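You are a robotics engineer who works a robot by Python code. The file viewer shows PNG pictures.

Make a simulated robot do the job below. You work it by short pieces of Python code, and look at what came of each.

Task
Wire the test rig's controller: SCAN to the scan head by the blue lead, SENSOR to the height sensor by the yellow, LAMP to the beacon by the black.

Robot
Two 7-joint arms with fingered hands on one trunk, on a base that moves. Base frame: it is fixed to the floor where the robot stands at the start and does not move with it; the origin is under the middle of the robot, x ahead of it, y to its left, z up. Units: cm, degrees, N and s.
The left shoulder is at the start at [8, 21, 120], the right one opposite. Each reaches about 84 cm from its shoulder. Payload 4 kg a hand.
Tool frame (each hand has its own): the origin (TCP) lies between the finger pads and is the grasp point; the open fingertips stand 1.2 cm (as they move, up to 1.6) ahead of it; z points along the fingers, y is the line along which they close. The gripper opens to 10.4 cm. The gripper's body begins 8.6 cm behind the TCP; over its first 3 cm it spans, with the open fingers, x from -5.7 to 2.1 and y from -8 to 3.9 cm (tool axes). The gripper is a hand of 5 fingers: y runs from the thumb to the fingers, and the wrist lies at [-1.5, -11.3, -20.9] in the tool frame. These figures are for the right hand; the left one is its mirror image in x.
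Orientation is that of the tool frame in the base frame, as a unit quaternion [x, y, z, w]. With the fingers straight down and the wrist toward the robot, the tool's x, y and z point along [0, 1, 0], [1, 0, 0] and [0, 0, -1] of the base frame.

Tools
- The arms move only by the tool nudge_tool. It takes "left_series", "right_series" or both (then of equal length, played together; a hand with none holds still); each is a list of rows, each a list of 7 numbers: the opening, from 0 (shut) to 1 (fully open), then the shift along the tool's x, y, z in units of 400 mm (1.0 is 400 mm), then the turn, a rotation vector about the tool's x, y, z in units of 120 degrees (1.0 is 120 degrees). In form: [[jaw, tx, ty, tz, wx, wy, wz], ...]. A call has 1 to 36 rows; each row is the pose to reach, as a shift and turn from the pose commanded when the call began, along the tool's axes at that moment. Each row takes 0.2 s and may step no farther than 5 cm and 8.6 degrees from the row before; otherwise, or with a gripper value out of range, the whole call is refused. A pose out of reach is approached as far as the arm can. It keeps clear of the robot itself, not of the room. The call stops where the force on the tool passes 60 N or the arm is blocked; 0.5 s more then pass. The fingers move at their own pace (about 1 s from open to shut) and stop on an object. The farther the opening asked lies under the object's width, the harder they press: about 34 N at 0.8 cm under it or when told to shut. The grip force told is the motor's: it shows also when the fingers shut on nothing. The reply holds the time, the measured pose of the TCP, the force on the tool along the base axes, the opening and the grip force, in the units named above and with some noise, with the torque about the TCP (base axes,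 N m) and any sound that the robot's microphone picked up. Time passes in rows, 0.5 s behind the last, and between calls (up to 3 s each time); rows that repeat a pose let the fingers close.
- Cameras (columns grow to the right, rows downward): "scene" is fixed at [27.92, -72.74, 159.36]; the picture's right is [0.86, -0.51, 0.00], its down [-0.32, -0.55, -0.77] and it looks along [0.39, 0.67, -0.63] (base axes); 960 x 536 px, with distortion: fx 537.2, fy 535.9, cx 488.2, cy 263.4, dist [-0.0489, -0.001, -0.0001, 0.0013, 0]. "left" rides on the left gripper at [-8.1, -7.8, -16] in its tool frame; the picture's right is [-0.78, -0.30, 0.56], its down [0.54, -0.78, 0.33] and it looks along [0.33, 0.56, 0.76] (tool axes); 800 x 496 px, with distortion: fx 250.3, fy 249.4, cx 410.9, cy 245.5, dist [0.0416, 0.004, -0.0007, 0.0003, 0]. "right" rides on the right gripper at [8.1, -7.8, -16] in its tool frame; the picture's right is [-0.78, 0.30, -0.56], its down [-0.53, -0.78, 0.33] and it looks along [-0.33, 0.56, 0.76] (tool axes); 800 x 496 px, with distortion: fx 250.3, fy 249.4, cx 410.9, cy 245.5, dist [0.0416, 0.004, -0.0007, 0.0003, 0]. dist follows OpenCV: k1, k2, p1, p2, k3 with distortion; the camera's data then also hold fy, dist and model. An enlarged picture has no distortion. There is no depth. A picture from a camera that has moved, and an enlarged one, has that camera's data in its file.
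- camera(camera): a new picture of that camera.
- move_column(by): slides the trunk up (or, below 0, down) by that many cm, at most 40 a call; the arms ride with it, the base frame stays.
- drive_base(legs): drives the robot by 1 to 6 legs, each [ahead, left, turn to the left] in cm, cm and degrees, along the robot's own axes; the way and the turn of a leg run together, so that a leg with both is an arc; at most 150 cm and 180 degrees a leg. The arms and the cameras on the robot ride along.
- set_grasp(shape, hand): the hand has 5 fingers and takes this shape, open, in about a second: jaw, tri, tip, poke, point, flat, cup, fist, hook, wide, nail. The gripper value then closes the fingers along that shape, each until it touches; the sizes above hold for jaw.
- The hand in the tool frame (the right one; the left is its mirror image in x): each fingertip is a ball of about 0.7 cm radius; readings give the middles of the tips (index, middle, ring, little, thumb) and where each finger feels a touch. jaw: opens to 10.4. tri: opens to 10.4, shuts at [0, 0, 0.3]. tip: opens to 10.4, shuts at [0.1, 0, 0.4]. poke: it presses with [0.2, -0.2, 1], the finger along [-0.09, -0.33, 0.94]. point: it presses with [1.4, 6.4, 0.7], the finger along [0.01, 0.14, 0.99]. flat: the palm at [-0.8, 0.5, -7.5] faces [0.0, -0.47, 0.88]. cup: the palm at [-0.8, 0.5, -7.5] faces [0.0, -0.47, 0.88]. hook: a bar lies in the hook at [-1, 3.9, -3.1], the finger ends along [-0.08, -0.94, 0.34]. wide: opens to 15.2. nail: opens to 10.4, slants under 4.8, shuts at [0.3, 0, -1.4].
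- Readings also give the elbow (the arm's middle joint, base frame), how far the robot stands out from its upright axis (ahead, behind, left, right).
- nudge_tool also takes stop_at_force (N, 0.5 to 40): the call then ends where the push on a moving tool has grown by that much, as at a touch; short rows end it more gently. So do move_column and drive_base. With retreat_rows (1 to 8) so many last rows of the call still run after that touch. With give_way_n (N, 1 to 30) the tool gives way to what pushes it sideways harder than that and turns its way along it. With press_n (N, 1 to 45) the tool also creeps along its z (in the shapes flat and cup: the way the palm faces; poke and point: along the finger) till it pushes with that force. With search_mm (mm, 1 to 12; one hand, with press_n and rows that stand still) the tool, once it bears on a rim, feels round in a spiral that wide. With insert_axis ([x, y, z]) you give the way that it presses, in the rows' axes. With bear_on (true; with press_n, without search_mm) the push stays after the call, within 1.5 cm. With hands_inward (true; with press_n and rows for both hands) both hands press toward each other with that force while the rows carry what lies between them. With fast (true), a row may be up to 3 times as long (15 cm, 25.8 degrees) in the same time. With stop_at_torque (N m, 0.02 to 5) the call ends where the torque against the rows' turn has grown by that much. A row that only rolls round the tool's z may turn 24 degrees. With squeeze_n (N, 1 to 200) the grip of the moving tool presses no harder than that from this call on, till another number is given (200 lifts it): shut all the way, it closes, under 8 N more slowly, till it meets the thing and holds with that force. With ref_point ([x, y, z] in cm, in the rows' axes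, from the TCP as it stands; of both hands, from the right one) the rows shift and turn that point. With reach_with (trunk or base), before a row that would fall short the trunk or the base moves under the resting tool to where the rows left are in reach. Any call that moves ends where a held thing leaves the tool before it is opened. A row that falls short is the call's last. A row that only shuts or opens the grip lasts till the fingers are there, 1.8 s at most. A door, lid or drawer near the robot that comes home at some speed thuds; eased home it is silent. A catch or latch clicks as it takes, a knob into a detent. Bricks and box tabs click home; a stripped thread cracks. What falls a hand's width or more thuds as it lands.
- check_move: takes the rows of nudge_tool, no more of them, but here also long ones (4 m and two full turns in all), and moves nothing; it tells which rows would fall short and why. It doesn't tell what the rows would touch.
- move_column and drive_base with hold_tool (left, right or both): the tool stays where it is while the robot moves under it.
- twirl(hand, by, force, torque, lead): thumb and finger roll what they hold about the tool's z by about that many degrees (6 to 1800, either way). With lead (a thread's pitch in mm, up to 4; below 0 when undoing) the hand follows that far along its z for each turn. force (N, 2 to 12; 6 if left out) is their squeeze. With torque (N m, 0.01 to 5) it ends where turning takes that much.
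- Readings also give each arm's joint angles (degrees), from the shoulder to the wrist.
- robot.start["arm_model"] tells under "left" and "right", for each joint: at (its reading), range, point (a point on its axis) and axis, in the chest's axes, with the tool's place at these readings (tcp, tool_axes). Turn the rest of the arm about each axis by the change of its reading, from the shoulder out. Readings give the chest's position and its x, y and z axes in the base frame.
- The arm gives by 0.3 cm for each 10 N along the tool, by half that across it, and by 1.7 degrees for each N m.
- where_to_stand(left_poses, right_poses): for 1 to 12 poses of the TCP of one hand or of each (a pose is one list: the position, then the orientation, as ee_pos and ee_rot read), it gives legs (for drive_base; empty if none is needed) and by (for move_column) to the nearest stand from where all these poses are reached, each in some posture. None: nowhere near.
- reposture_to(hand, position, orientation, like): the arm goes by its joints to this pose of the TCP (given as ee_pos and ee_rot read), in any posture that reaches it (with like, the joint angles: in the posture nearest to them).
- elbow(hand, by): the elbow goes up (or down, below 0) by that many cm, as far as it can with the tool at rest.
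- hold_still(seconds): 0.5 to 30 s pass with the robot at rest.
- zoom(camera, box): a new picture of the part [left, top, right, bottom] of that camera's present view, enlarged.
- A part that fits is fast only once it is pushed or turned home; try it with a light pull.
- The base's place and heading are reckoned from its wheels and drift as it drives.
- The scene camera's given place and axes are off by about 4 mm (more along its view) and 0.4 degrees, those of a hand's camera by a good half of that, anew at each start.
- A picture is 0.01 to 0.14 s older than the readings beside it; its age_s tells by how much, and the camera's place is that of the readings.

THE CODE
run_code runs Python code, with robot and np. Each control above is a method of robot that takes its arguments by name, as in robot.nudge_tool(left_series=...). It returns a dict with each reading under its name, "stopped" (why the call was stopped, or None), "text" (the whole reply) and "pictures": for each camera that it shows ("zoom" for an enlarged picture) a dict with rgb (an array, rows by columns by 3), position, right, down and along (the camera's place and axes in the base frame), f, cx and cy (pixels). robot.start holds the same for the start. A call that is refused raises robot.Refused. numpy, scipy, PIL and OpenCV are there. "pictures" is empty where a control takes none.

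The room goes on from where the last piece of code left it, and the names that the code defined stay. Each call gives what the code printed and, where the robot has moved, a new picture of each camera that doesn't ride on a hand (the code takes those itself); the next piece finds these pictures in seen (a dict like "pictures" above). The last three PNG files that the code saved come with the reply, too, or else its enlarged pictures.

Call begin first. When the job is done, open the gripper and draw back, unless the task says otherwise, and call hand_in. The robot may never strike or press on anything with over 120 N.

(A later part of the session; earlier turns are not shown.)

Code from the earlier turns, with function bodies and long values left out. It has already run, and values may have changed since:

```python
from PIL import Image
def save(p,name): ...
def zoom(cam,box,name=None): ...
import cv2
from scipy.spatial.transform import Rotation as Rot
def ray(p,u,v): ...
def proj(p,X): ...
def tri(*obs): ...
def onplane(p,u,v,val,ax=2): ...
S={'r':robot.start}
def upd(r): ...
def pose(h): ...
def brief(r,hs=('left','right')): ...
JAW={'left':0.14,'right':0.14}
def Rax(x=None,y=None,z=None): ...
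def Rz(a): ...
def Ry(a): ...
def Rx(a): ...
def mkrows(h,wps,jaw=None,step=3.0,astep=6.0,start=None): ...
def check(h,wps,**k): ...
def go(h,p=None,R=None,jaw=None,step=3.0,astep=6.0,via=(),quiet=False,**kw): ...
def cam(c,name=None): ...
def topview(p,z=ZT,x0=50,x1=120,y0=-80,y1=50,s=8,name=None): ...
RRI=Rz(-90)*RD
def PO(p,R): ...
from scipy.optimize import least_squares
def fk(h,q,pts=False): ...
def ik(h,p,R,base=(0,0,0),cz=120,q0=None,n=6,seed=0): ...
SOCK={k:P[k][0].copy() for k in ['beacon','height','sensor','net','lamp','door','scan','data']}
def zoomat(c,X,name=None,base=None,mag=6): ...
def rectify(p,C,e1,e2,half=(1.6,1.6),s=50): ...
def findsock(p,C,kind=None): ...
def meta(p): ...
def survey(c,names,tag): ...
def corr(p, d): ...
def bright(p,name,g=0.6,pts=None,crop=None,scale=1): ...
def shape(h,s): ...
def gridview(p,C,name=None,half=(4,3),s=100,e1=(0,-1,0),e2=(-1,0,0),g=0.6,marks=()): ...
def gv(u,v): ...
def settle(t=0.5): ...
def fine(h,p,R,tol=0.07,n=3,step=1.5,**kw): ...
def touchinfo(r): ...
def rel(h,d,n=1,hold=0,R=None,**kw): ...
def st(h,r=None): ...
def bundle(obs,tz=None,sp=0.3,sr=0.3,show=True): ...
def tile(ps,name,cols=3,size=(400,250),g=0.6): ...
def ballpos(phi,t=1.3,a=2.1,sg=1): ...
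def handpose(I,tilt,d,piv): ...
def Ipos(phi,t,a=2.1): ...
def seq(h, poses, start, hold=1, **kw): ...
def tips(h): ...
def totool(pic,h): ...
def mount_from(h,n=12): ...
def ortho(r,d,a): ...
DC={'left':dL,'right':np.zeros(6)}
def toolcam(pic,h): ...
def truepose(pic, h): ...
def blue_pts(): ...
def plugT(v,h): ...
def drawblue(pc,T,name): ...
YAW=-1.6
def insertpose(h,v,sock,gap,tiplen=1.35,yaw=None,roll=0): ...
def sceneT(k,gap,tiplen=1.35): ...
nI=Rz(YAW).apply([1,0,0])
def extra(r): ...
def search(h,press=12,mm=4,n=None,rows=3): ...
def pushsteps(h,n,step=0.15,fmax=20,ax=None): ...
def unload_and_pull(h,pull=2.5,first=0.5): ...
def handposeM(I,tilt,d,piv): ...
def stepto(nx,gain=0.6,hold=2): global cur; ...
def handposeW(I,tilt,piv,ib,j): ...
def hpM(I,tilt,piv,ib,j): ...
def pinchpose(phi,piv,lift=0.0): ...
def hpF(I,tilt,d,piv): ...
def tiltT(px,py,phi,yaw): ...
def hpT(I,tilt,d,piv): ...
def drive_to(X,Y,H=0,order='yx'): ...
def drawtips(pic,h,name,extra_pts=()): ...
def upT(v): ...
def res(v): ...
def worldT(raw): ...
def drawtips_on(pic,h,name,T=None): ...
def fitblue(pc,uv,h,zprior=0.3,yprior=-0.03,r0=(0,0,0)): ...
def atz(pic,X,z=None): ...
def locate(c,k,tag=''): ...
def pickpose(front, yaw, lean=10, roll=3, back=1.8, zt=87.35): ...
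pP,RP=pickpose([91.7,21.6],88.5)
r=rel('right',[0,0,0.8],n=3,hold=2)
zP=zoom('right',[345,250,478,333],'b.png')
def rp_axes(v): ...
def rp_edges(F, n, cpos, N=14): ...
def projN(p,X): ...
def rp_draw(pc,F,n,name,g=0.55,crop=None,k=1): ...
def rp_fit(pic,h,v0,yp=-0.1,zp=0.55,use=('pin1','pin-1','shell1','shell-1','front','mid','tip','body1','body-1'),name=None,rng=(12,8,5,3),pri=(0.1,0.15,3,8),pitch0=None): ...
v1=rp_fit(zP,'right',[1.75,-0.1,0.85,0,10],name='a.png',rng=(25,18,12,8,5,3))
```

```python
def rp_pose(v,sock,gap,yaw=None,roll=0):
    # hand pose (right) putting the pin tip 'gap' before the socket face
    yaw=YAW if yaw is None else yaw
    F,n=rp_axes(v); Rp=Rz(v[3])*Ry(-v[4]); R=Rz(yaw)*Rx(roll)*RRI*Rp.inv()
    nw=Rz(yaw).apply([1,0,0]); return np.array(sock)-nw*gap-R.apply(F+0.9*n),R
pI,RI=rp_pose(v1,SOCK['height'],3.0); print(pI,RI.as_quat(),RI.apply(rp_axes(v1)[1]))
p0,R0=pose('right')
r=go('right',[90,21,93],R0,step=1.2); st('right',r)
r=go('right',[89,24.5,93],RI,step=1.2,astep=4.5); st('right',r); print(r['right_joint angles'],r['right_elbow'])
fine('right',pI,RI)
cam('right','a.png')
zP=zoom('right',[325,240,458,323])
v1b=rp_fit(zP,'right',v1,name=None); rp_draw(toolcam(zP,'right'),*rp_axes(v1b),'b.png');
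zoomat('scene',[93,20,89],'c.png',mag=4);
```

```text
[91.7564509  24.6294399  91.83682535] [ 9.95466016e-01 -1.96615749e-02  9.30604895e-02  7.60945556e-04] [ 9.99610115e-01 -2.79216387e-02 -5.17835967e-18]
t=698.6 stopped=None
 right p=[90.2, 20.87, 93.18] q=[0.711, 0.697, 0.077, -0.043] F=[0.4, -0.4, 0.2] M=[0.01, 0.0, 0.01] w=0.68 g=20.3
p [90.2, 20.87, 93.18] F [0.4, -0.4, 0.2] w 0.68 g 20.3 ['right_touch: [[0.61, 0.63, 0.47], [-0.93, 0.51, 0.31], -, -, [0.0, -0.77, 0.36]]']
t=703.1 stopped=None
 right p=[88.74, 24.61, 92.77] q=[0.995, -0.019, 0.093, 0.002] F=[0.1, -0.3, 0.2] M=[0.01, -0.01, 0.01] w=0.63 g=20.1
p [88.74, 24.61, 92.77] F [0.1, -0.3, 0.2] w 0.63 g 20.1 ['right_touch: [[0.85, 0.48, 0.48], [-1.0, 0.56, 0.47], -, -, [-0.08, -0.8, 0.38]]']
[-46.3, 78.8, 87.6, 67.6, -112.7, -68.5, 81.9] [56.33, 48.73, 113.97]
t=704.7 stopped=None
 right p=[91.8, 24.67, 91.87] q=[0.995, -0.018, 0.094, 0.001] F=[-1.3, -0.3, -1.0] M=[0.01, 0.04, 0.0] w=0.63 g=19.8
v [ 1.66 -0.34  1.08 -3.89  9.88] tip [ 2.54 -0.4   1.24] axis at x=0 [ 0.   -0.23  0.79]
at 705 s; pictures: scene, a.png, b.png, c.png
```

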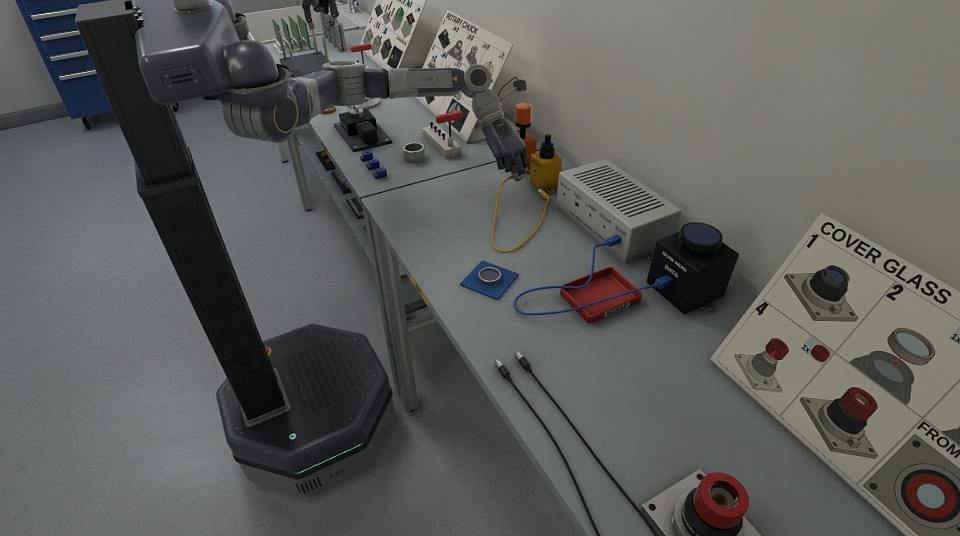

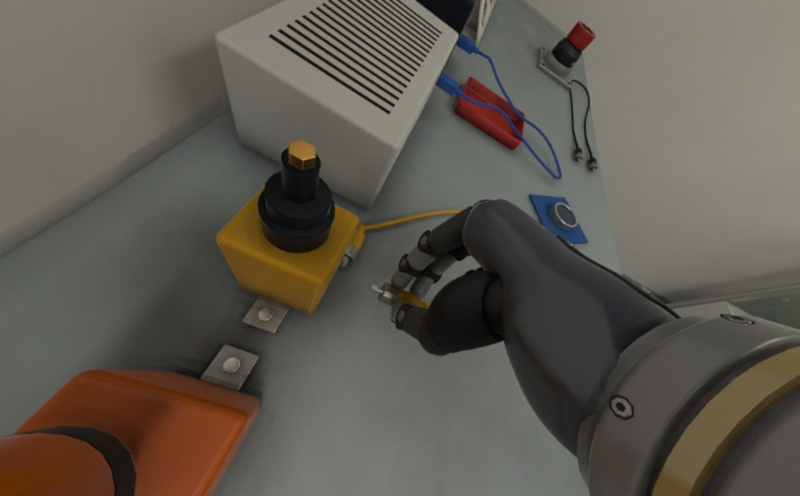

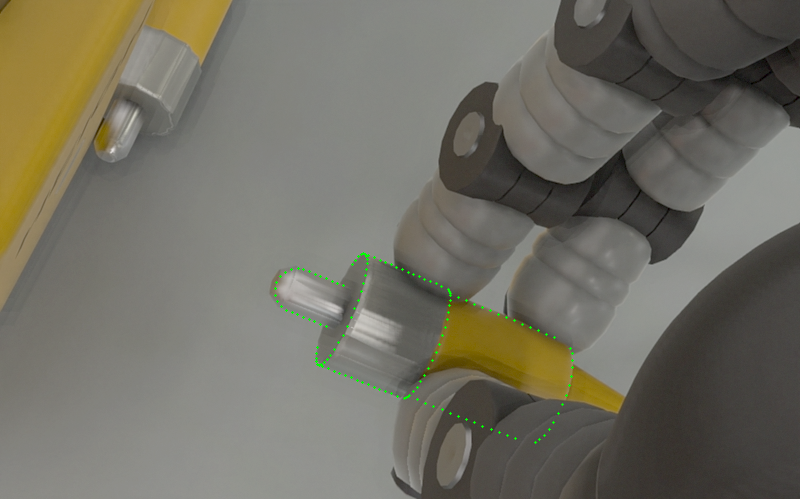

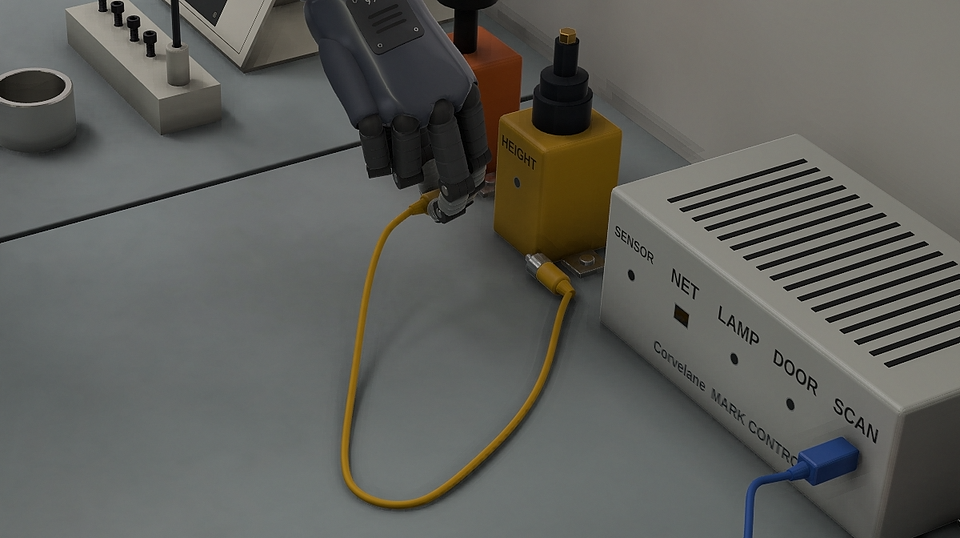

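```python
print(S['r']['right_fingertips'])
pI,RI=rp_pose(v1b,SOCK['height'],0.5); print(pI)
r=go('right',pI,RI,step=0.7,stop_at_force=5); r=settle(); st('right',r); print(r['right_fingertips'])
zP=zoom('right',[325,240,458,323])
v1c=rp_fit(zP,'right',v1b,name=None); im=rp_draw(toolcam(zP,'right'),*rp_axes(v1c),None)
def tipworld(pic,v,h='right'):
    p,R=truepose(pic,h); F,n=rp_axes(v); return p+R.apply(F+0.9*n),R.apply(n)
t,nw=tipworld(zP,v1c); print('tip',t.round(2),'dir',nw.round(3),'sock',SOCK['height'].round(2))
u,v_=proj(corr(zP,DC['right']),SOCK['height']); cv2.drawMarker(im,(int(u),int(v_)),(255,0,0),cv2.MARKER_CROSS,15,1); Image.fromarray(im).save('b.png')
zs=zoomat('scene',[98,24.7,91],'c.png',mag=12);
```

```text
[[0.92, 0.82, 0.33], [-0.84, 1.03, 0.39], [-2.44, -0.47, -6.44], [-3.72, -0.55, -7.16], [-0.09, -1.28, 0.26]]
[94.3250427  24.48906973 91.87306718]
t=706.0 stopped=stopped in row 4 (right hand): the held thing left the tool; the commanded pose is now the measured one
 right p=[93.03, 24.66, 92.2] q=[0.995, -0.033, 0.089, 0.0] F=[-0.1, 0.2, 0.2] M=[-0.03, 0.0, -0.03] w=0.02 g=16.0
  >> ['stopped in row 4 (right hand): the held thing left the tool; the commanded pose is now the measured one']
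p [93.07, 24.6, 91.97] F [0.0, -0.1, 0.04] w 0.02 g 20.1 []
[[0.84, 0.34, 0.57], [-0.95, -0.19, 0.23], [-2.53, -0.61, -6.18], [-3.58, -0.83, -6.83], [0.11, 0.09, 0.09]]
v [ 1.71 -0.35  1.   -1.76 10.2 ] tip [ 2.6  -0.37  1.16] axis at x=0 [ 0.   -0.29  0.7 ]
tip [95.97 24.79 91.31] dir [ 0.999 -0.038 -0.   ] sock [97.57 24.63 91.09]
at 707 s; pictures: scene, b.png, c.png
```

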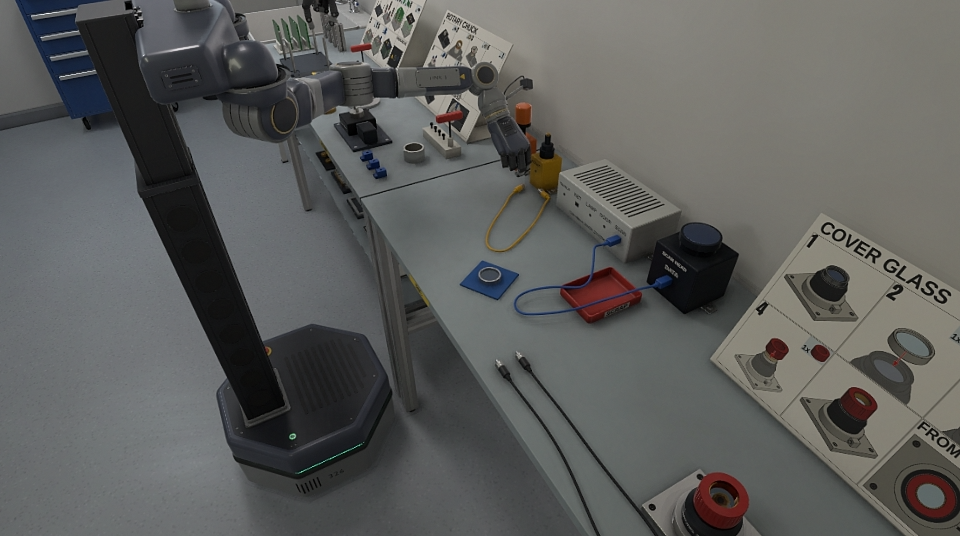

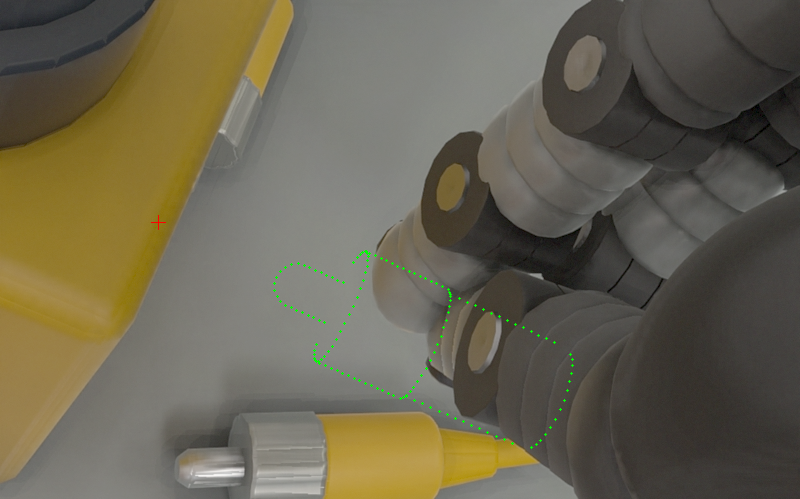

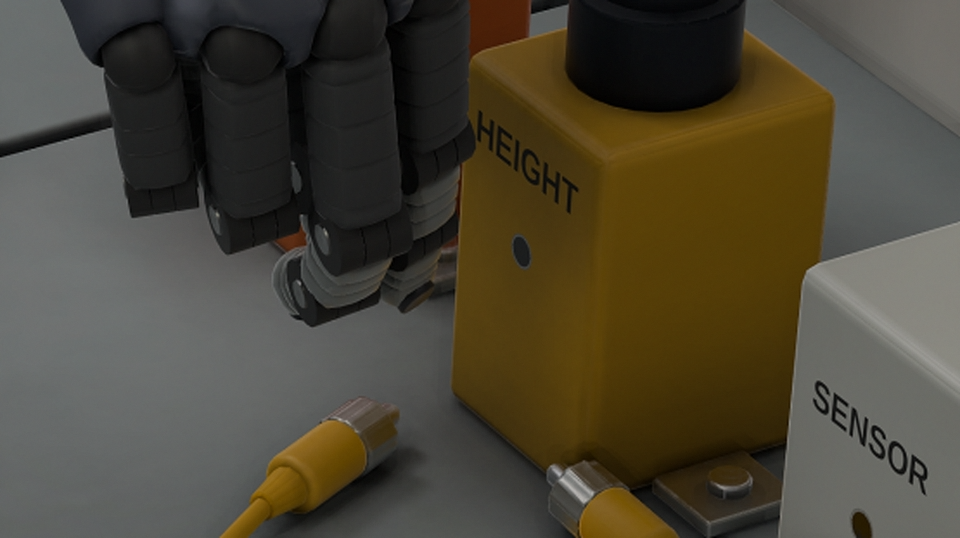

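```python
r=go('right',[90,24.5,95],Rz(10)*Ry(-5)*RRI,jaw=0.25); settle()
pA=cam('right','a.png')
pz=zoomat('right',[93.5,23,86.7],None,mag=4)
gridview(corr(pz,DC['right']),[93,23,86.73],'b.png',half=(7,6),s=70);
print(pz['position'])
```

```text
t=708.5 stopped=None
 right p=[89.8, 24.39, 94.87] q=[0.995, 0.088, 0.043, -0.004] F=[1.0, 0.6, 0.0] M=[-0.01, 0.03, -0.01] w=2.46 g=0.2
[ 95.2   33.31 111.65]
at 709 s; pictures: scene, a.png, b.png
```

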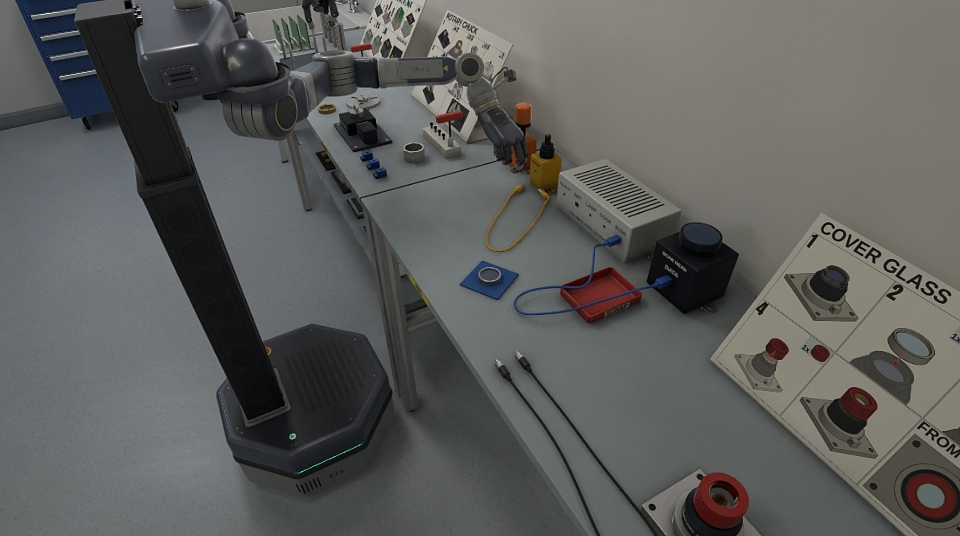

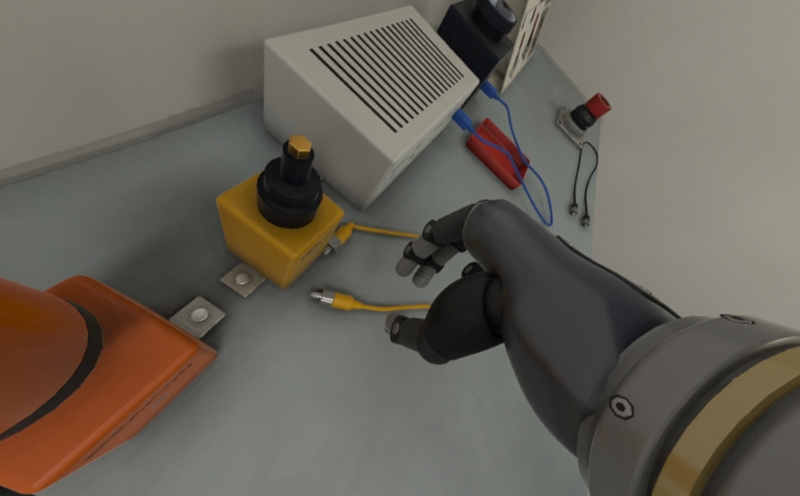

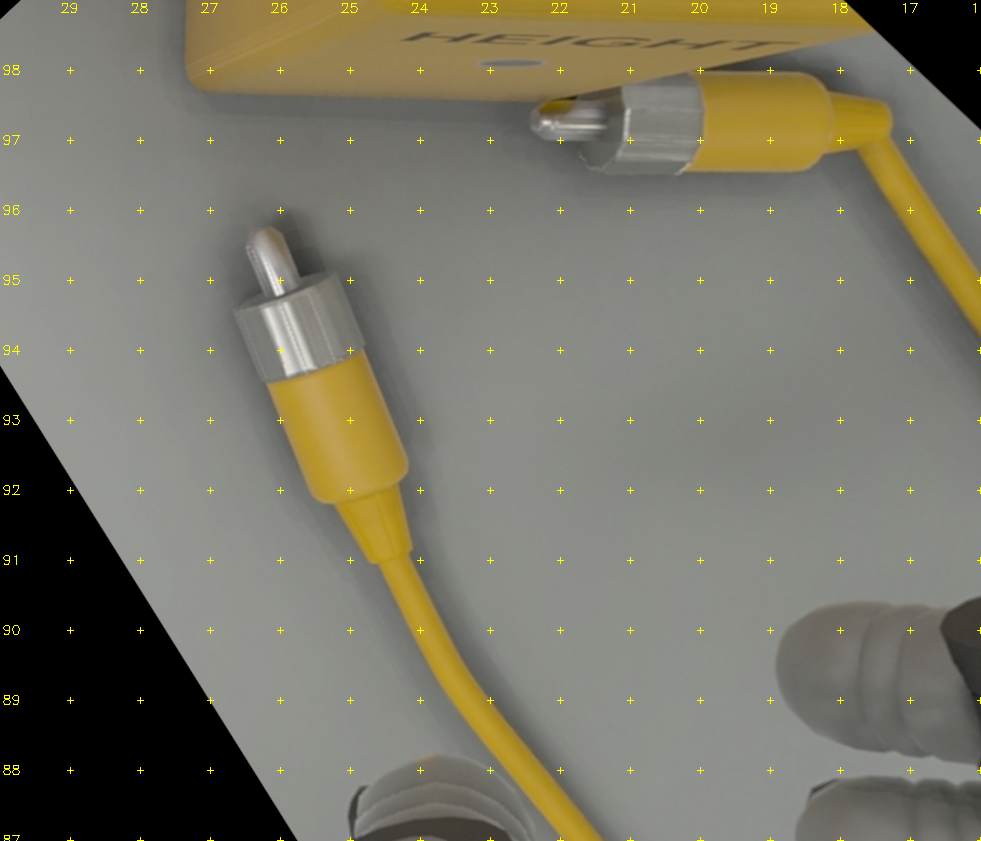

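```python
def descend(h,pP,zmin=87.1):
    r=go(h,pP+[0,0,0.45],None,step=0.7,stop_at_force=5,quiet=True); r=settle(); st(h,r)
    for i in range(8):
        p,_=pose(h); e=pP-p
        r=rel(h,[e[0]*0.5,e[1]*0.5,-0.11],hold=3); st(h,r)
        if r[h+'_mean force'][2]>1.0 or r[h+'_ee_pos'][2]<zmin: break
    return r
pP,RP=pickpose([94.92,25.9],22,lean=1,roll=1,back=2.0,zt=87.2); print(pP)
r=go('right',pP+[0,0,2.5],RP,step=1.5,jaw=0.22); fine('right',pP+[0,0,2.5],RP,n=1)
pz=zoom('right',[325,240,458,323])
gridview(corr(pz,DC['right']),[93.5,25,86.78],'a.png',half=(3,3),s=130,marks=[pP]);
r=descend('right',pP)
zP=zoom('right',[325,240,458,323],'b.png')
v=rp_fit(zP,'right',[2.0,0,0.45,0,1],yp=0,zp=0.45,pri=(0.5,0.08,5,2),rng=(25,18,12,8,5,3),name='c.png')
```

```text
[93.06891734 25.12635    87.2       ]
t=710.6 stopped=None
 right p=[93.13, 25.25, 89.63] q=[0.982, 0.189, 0.011, 0.007] F=[1.1, 0.3, -0.2] M=[0.02, 0.01, 0.0] w=2.23 g=0.0
t=711.7 stopped=None
 right p=[93.2, 25.18, 89.72] q=[0.981, 0.194, 0.011, 0.008] F=[-0.9, -0.4, -0.3] M=[0.01, 0.0, 0.0] w=2.23 g=0.0
p [93.07, 25.17, 87.76] F [0.16, 0.27, -0.17] w 2.23 g 0.1 []
p [93.05, 25.12, 87.66] F [0.07, -0.2, -0.08] w 2.23 g 0.1 []
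p [93.02, 25.06, 87.62] F [-0.41, 0.22, -0.34] w 2.23 g 0.0 []
p [93.17, 25.19, 87.63] F [0.24, 0.21, -0.31] w 2.23 g 0.1 []
p [93.03, 25.05, 87.41] F [-0.62, -0.27, 0.33] w 2.23 g 0.0 []
p [93.0, 25.12, 87.33] F [-0.28, 0.07, 0.19] w 2.23 g 0.1 ['right_touch: [-, -, -, -, [0.37, -2.27, 1.32]]']
p [93.05, 25.13, 87.31] F [-0.29, 0.11, 2.2] w 2.23 g 0.0 ['right_touch: [-, -, -, -, [0.32, -2.2, 1.19]]']
v [ 1.83 -0.26  0.46 -0.01  0.56] tip [ 2.73 -0.26  0.47] axis at x=0 [ 0.   -0.25  0.44]
at 719 s; pictures: scene, a.png, b.png, c.png
```

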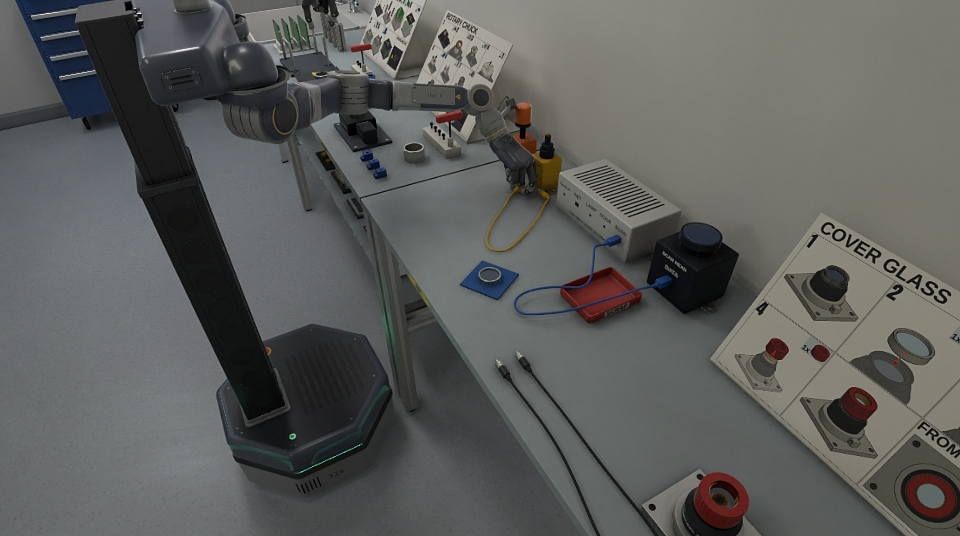

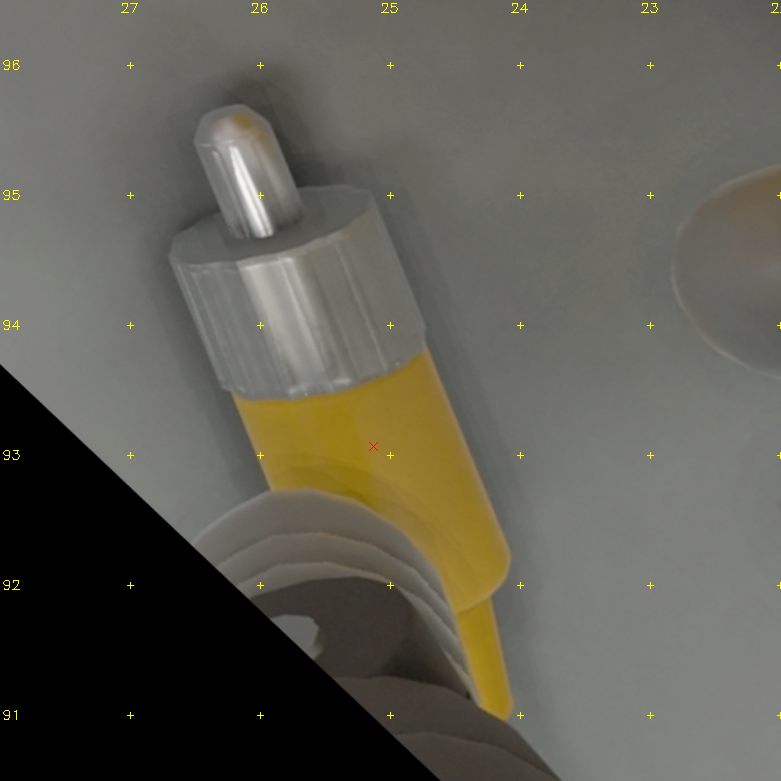

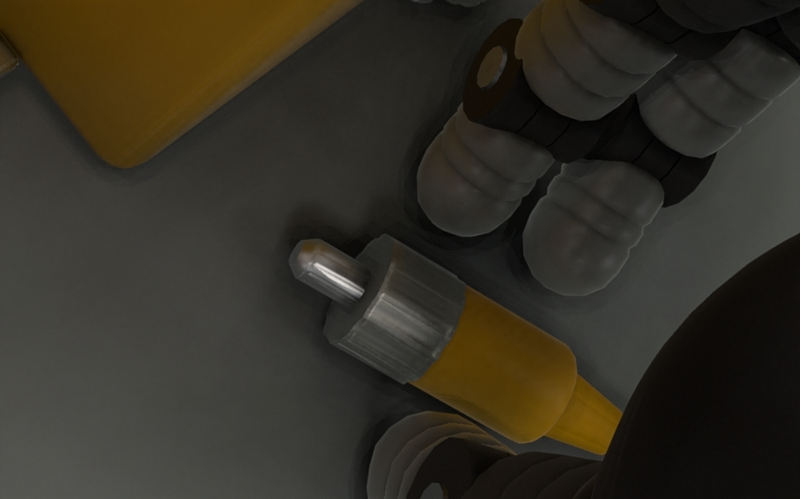

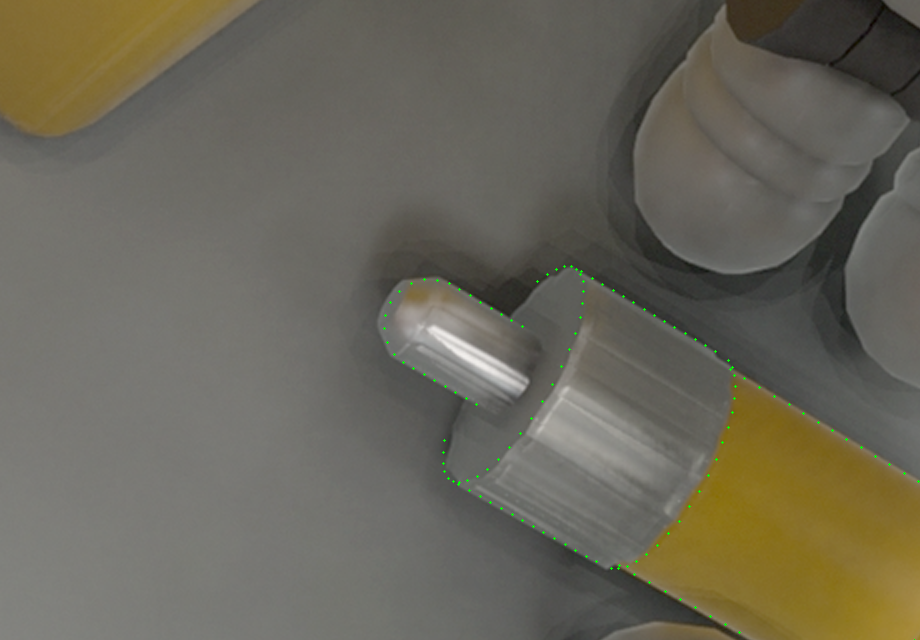

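```python
p,R=pose('right')
JAW['right']=0.16
r=rel('right',R.apply([-0.15,-0.15,0]),hold=3,R=Rot.from_rotvec(R.apply([1,0,0])*np.radians(1.5)),squeeze_n=12); st('right',r); print(r['right_fingertips'])
for i in range(4):
    if r['right_mean force'][2]>1.2: break
    r=rel('right',[0,0,-0.08],hold=3); st('right',r)
zP=zoom('right',[325,240,458,323],'b.png')
v=rp_fit(zP,'right',v,yp=0,zp=0.45,pri=(0.5,0.08,5,2),rng=(25,18,12,8,5,3),name='c.png')
```

```text
p [93.0, 25.02, 87.09] F [-0.11, 0.42, 1.16] w 1.56 g 1.8 ['right_touch: [[0.68, 1.04, 0.63], [-0.97, 0.84, 0.33], -, -, [0.11, -0.61, 0.34]]']
[[0.92, 1.33, 0.44], [-0.77, 1.44, 0.3], [-2.5, -0.55, -6.3], [-3.65, -0.74, -6.92], [0.07, -1.21, 0.17]]
p [92.99, 25.05, 87.1] F [-0.25, -0.35, 3.46] w 1.52 g 1.4 ['right_touch: [[0.5, 1.42, 1.01], [-1.04, 1.03, 0.79], -, -, [0.12, -0.57, 0.37]]']
v [ 1.93 -0.07  0.42 -3.93 -0.41] tip [ 2.83 -0.14  0.42] axis at x=0 [0.   0.06 0.44]
at 721 s; pictures: scene, b.png, c.png
```

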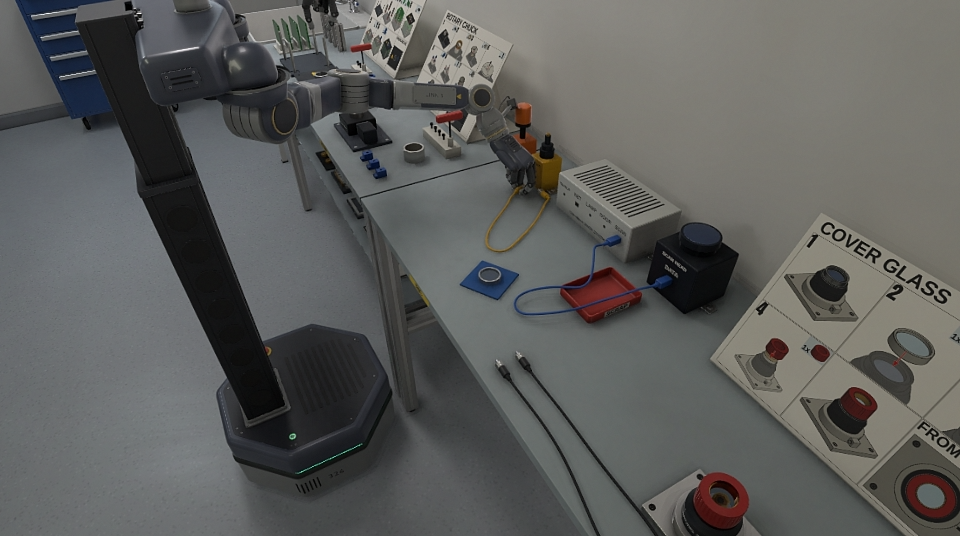

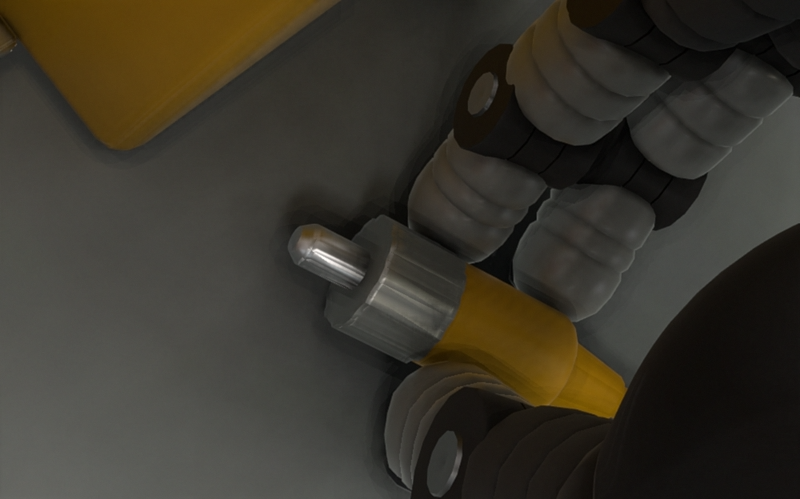

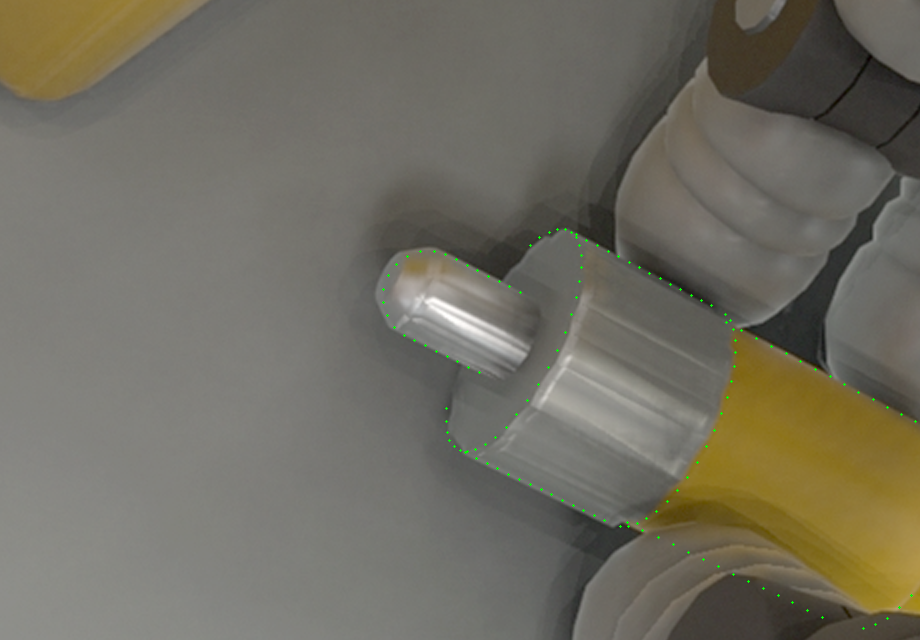

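```python
JAW['right']=0.0; r=rel('right',[0,0,0],hold=4,squeeze_n=14); st('right',r); print(r['right_fingertips'])
r=rel('right',[0,0,0.7],n=2,hold=2); st('right',r); print(r['right_fingertips'])
def look(v,name=None,**k):
    z=zoom('right',[325,240,458,323]); ft=np.array(S['r']['right_fingertips']); yp=((ft[0,1]+ft[1,1])/2+ft[4,1])/2+0.05
    v=rp_fit(z,'right',v,yp=k.get('yp',yp),zp=k.get('zp',0.42),pri=(0.1,0.15,4,6),rng=(20,12,8,5,3),name=name,pitch0=k.get('pitch0',1)); S['z']=z; return v
v=look(v,'a.png')
for i in range(2):
    r=settle(3); st('right',r); print(r['right_fingertips']); v=look(v,'b.png')
```

```text
p [92.97, 25.29, 87.32] F [0.32, -0.45, 2.95] w 1.28 g 13.9 ['right_touch: [[0.63, 0.93, 0.56], [-0.92, 0.79, 0.33], -, -, [0.14, -0.57, 0.25]]']
[[0.81, 1.25, 0.43], [-0.89, 1.28, 0.3], [-2.53, -0.5, -6.53], [-3.62, -0.5, -7.12], [0.14, -1.1, 0.24]]
p [92.91, 25.38, 87.85] F [0.27, -0.15, -0.3] w 1.27 g 14.0 ['right_touch: [[0.87, 0.79, 0.38], [-0.86, 0.81, 0.25], -, -, [0.12, -0.53, 0.29]]']
[[0.81, 1.25, 0.43], [-0.89, 1.28, 0.3], [-2.53, -0.5, -6.53], [-3.62, -0.5, -7.12], [0.14, -1.1, 0.24]]
v [ 1.9   0.04  0.51 -2.28  0.33] tip [2.8  0.   0.52] axis at x=0 [0.   0.12 0.5 ]
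p [92.92, 25.35, 87.86] F [0.07, -0.11, -0.13] w 1.27 g 14.2 ['right_touch: [[0.76, 0.88, 0.36], [-0.92, 0.76, 0.3], -, -, [0.12, -0.61, 0.33]]']
[[0.81, 1.25, 0.43], [-0.89, 1.28, 0.3], [-2.53, -0.5, -6.53], [-3.62, -0.5, -7.12], [0.14, -1.1, 0.24]]
v [ 1.9   0.03  0.51 -2.31  0.28] tip [ 2.8  -0.    0.51] axis at x=0 [0.   0.11 0.5 ]
p [92.92, 25.35, 87.86] F [0.05, 0.09, -0.21] w 1.29 g 14.4 ['right_touch: [[0.81, 0.78, 0.41], [-0.89, 0.73, 0.4], -, -, [0.12, -0.53, 0.26]]']
[[0.87, 1.29, 0.39], [-0.89, 1.28, 0.3], [-2.53, -0.5, -6.53], [-3.62, -0.5, -7.12], [0.01, -1.1, 0.15]]
v [ 1.9  -0.02  0.48 -3.61 -0.73] tip [ 2.8  -0.08  0.47] axis at x=0 [0.  0.1 0.5]
at 730 s; pictures: scene, a.png, b.png
```

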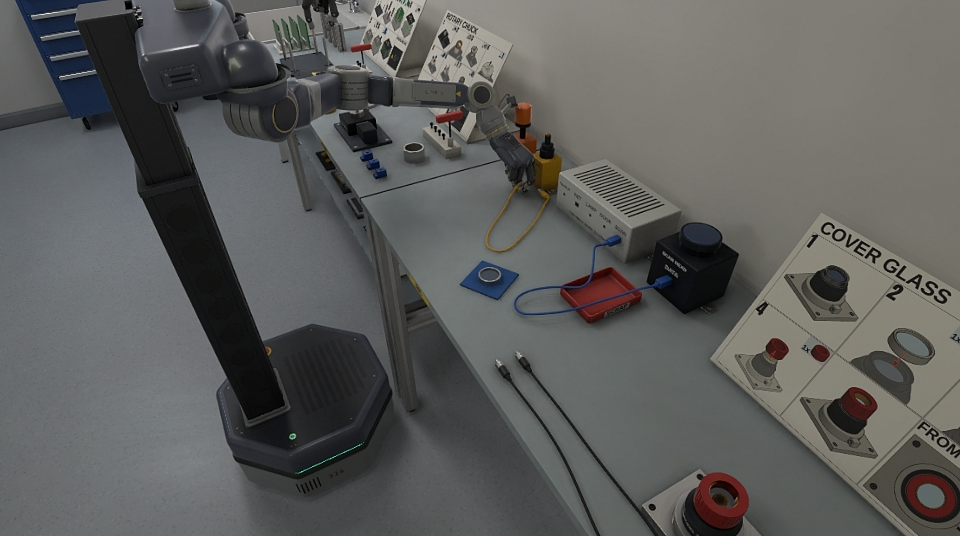

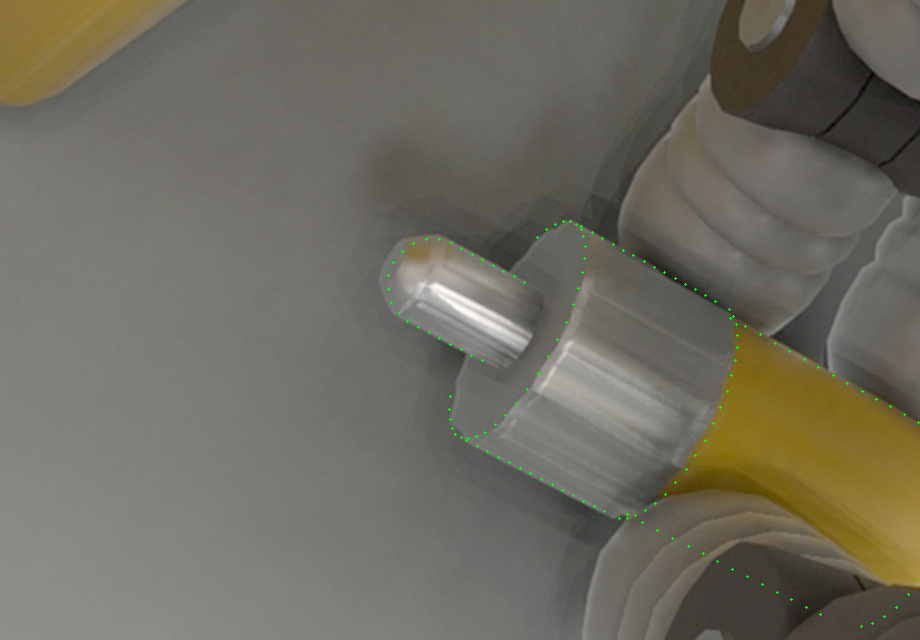

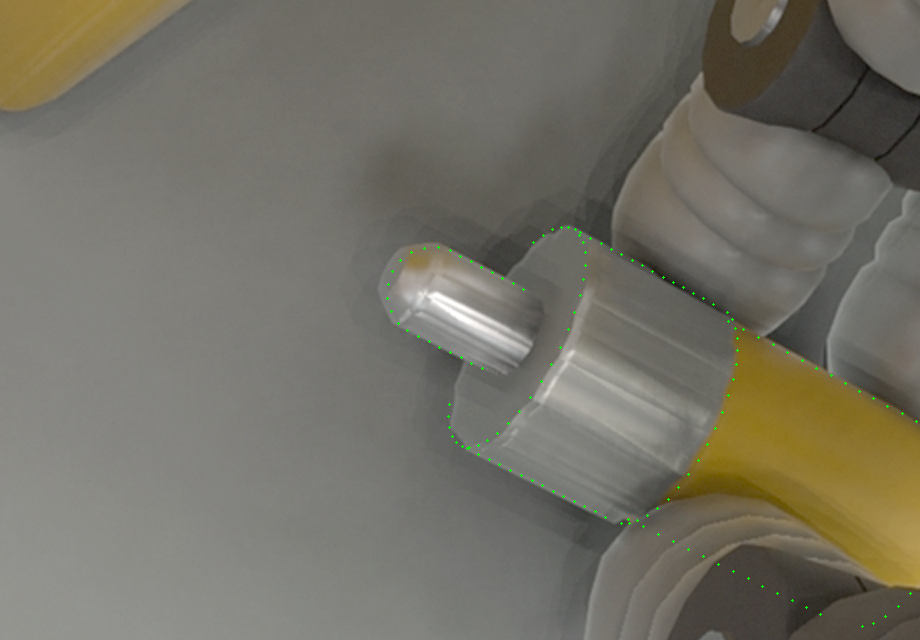

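```python
SH=SOCK['height'].copy()
pI,RI=rp_pose(v,SH,2.0)
r=go('right',pI,RI,step=1.0,astep=4,quiet=True); st('right',r)
pI,RI=rp_pose(v,SH,0.8)
r=go('right',pI,RI,step=0.6,quiet=True); r=settle(); st('right',r); print(r['right_fingertips'],r['right_joint angles'])
v=look(v,'a.png'); t,nw=tipworld(S['z'],v); print('tip',t.round(2),'dir',nw.round(3),'sock',SH.round(2))
zs=zoomat('scene',[98,24.7,91],'c.png',mag=12);
```

```text
p [92.74, 24.69, 91.44] F [-0.2, 0.4, -0.3] w 1.25 g 14.4 ['right_touch: [[0.84, 0.8, 0.39], [-0.91, 0.78, 0.48], -, -, [0.15, -0.6, 0.28]]']
p [94.05, 24.89, 91.78] F [-0.05, 0.04, -0.01] w 1.25 g 14.4 ['right_touch: [[0.82, 0.72, 0.34], [-0.99, 0.83, 0.36], -, -, [0.1, -0.57, 0.28]]']
[[0.87, 1.29, 0.39], [-0.87, 1.36, 0.42], [-2.53, -0.5, -6.53], [-3.62, -0.5, -7.12], [0.08, -1.13, 0.18]] [-23.5, 81.1, 83.0, 26.6, -116.8, -88.0, 94.3]
v [ 1.91  0.02  0.51 -3.1  -1.66] tip [ 2.81 -0.03  0.48] axis at x=0 [0.   0.13 0.56]
tip [96.93 24.62 91.17] dir [ 0.999 -0.036  0.014] sock [97.57 24.63 91.09]
at 734 s; pictures: scene, a.png, c.png
```

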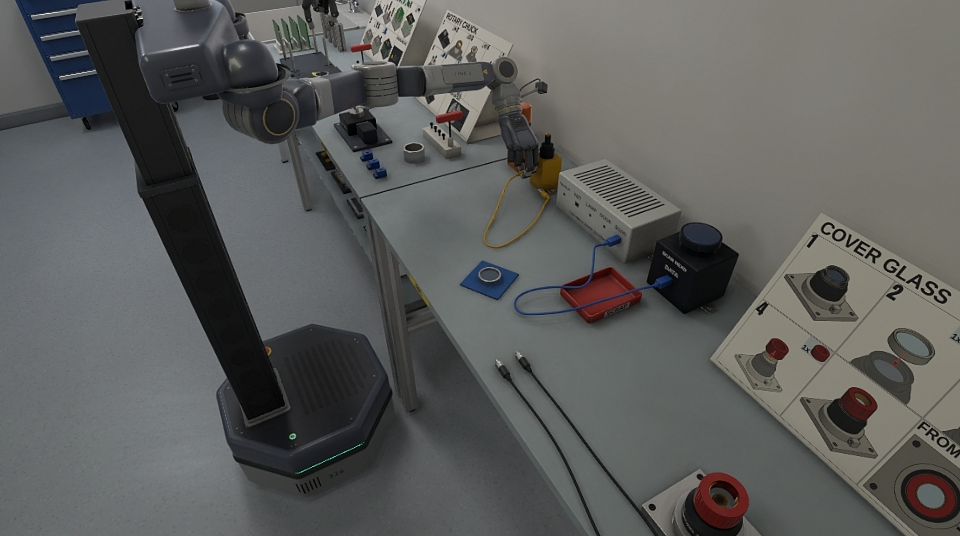

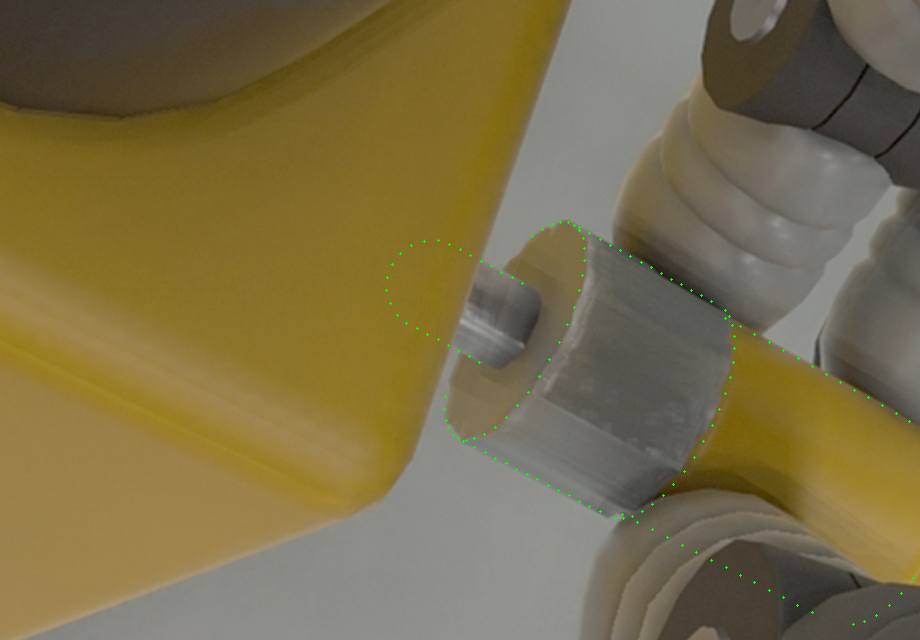

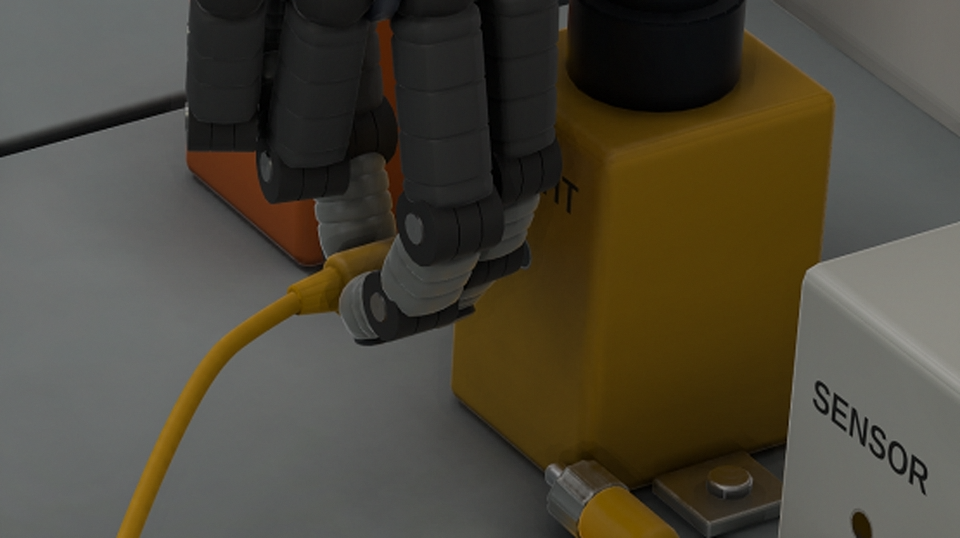

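```python
def rot_about_tip(v,Rw,dp=(0,0,0),n=2,hold=2,h='right'):
    p,R=pose(h); F,nn=rp_axes(v); a=R.apply(F+0.9*nn)
    return rel(h,a-Rw.apply(a)+np.array(dp),n=n,hold=hold,R=Rw)
def tipnow(v,h='right'):
    p,R=pose(h); F,n=rp_axes(v); return (p+R.apply(F+0.9*n)).round(2),R.apply(n).round(3)
r=rot_about_tip(v,Ry(-2.5)); st('right',r); print(tipnow(v),r['right_joint angles'])
def approach(v,sock,n=8,step=0.17,fmax=3.0,h='right',servo=0.6):
    for i in range(n):
        t,_=tipnow(v); e=sock-t; d=e@nI; lat=e-nI*d
        r=rel(h,nI*step+(lat*servo if d>0.05 else 0),hold=3); F=np.array(r[h+'_mean force']); t,_=tipnow(v)
        print('tip-sock',(t-sock).round(2),'F',F,r[h+'_width'],extra(r) or r.get(h+'_touch'))
        if np.linalg.norm(F)>fmax or r['stopped']: break
    return r
r=approach(v,SH)
```

```text
p [94.11, 24.87, 91.62] F [0.12, -0.12, -0.08] w 1.25 g 14.1 ['right_touch: [[0.8, 0.81, 0.41], [-0.87, 0.84, 0.4], -, -, [0.14, -0.69, 0.28]]']
(array([96.92, 24.61, 91.22]), array([ 0.997, -0.048,  0.057])) [-26.0, 81.6, 85.9, 31.4, -119.1, -84.7, 94.3]
tip-sock [-0.55 -0.02  0.03] F [ 0.18 -0.27  0.07] 1.29 [[0.89, 0.74, 0.38], [-0.99, 0.79, 0.4], None, None, [0.04, -0.61, 0.35]]
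tip-sock [-0.39 -0.1   0.09] F [0.01 0.35 0.42] 1.29 [[0.94, 0.83, 0.37], [-1.01, 0.87, 0.36], None, None, [0.02, -0.54, 0.28]]
tip-sock [-0.18  0.21 -0.13] F [ 0.29 -0.24 -0.19] 1.33 [[0.89, 0.82, 0.4], [-1.0, 0.8, 0.43], None, None, [0.06, -0.56, 0.29]]
tip-sock [-0.02 -0.16  0.12] F [-0.4  -0.14 -0.35] 1.33 [[0.81, 0.79, 0.36], [-1.01, 0.76, 0.46], None, None, [0.11, -0.63, 0.31]]
tip-sock [ 0.03 -0.18  0.1 ] F [-2.03 -0.35 -1.54] 1.33 [[0.76, 0.84, 0.33], [-0.93, 0.88, 0.36], None, None, [0.03, -0.6, 0.35]]
tip-sock [ 0.21 -0.17 -0.  ] F [-3.91 -1.01 -1.52] 1.34 [[0.8, 0.82, 0.32], [-1.05, 0.88, 0.39], None, None, [0.03, -0.67, 0.35]]
at 740 s; pictures: scene
```

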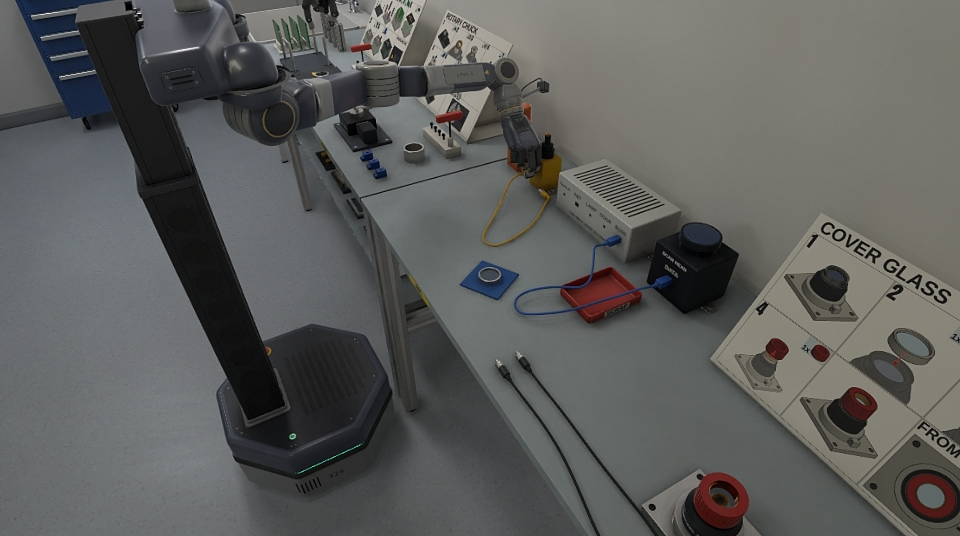

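```python
def comply(v,sock,n=6,step=0.12,fmax=9,k=0.035,h='right'):
    r=S['r']
    for i in range(n):
        F=np.array(r[h+'_mean force']); lat=F-nI*(F@nI); lat=np.clip(lat*k,-0.1,0.1)
        r=rel(h,nI*step+lat,hold=3); F=np.array(r[h+'_mean force']); t,_=tipnow(v)
        print('tip-sock',(t-sock).round(2),'F',F,r[h+'_width'],extra(r))
        if np.linalg.norm(F)>fmax or r['stopped'] or 'heard' in r['text']: break
    return r
r=comply(v,SH,n=5,fmax=8)
zoom('right',[325,240,458,323],'a.png');
```

```text
tip-sock [ 0.33 -0.08 -0.  ] F [-5.38 -1.09 -1.51] 1.19 []
tip-sock [ 0.21 -0.15 -0.01] F [-5.65 -0.78 -0.4 ] 1.15 []
tip-sock [ 0.26 -0.11 -0.  ] F [-7.3  -0.03 -0.37] 1.16 []
tip-sock [ 0.3  -0.12 -0.05] F [-8.44  0.03 -0.23] 1.17 []
at 744 s; pictures: scene, a.png
```

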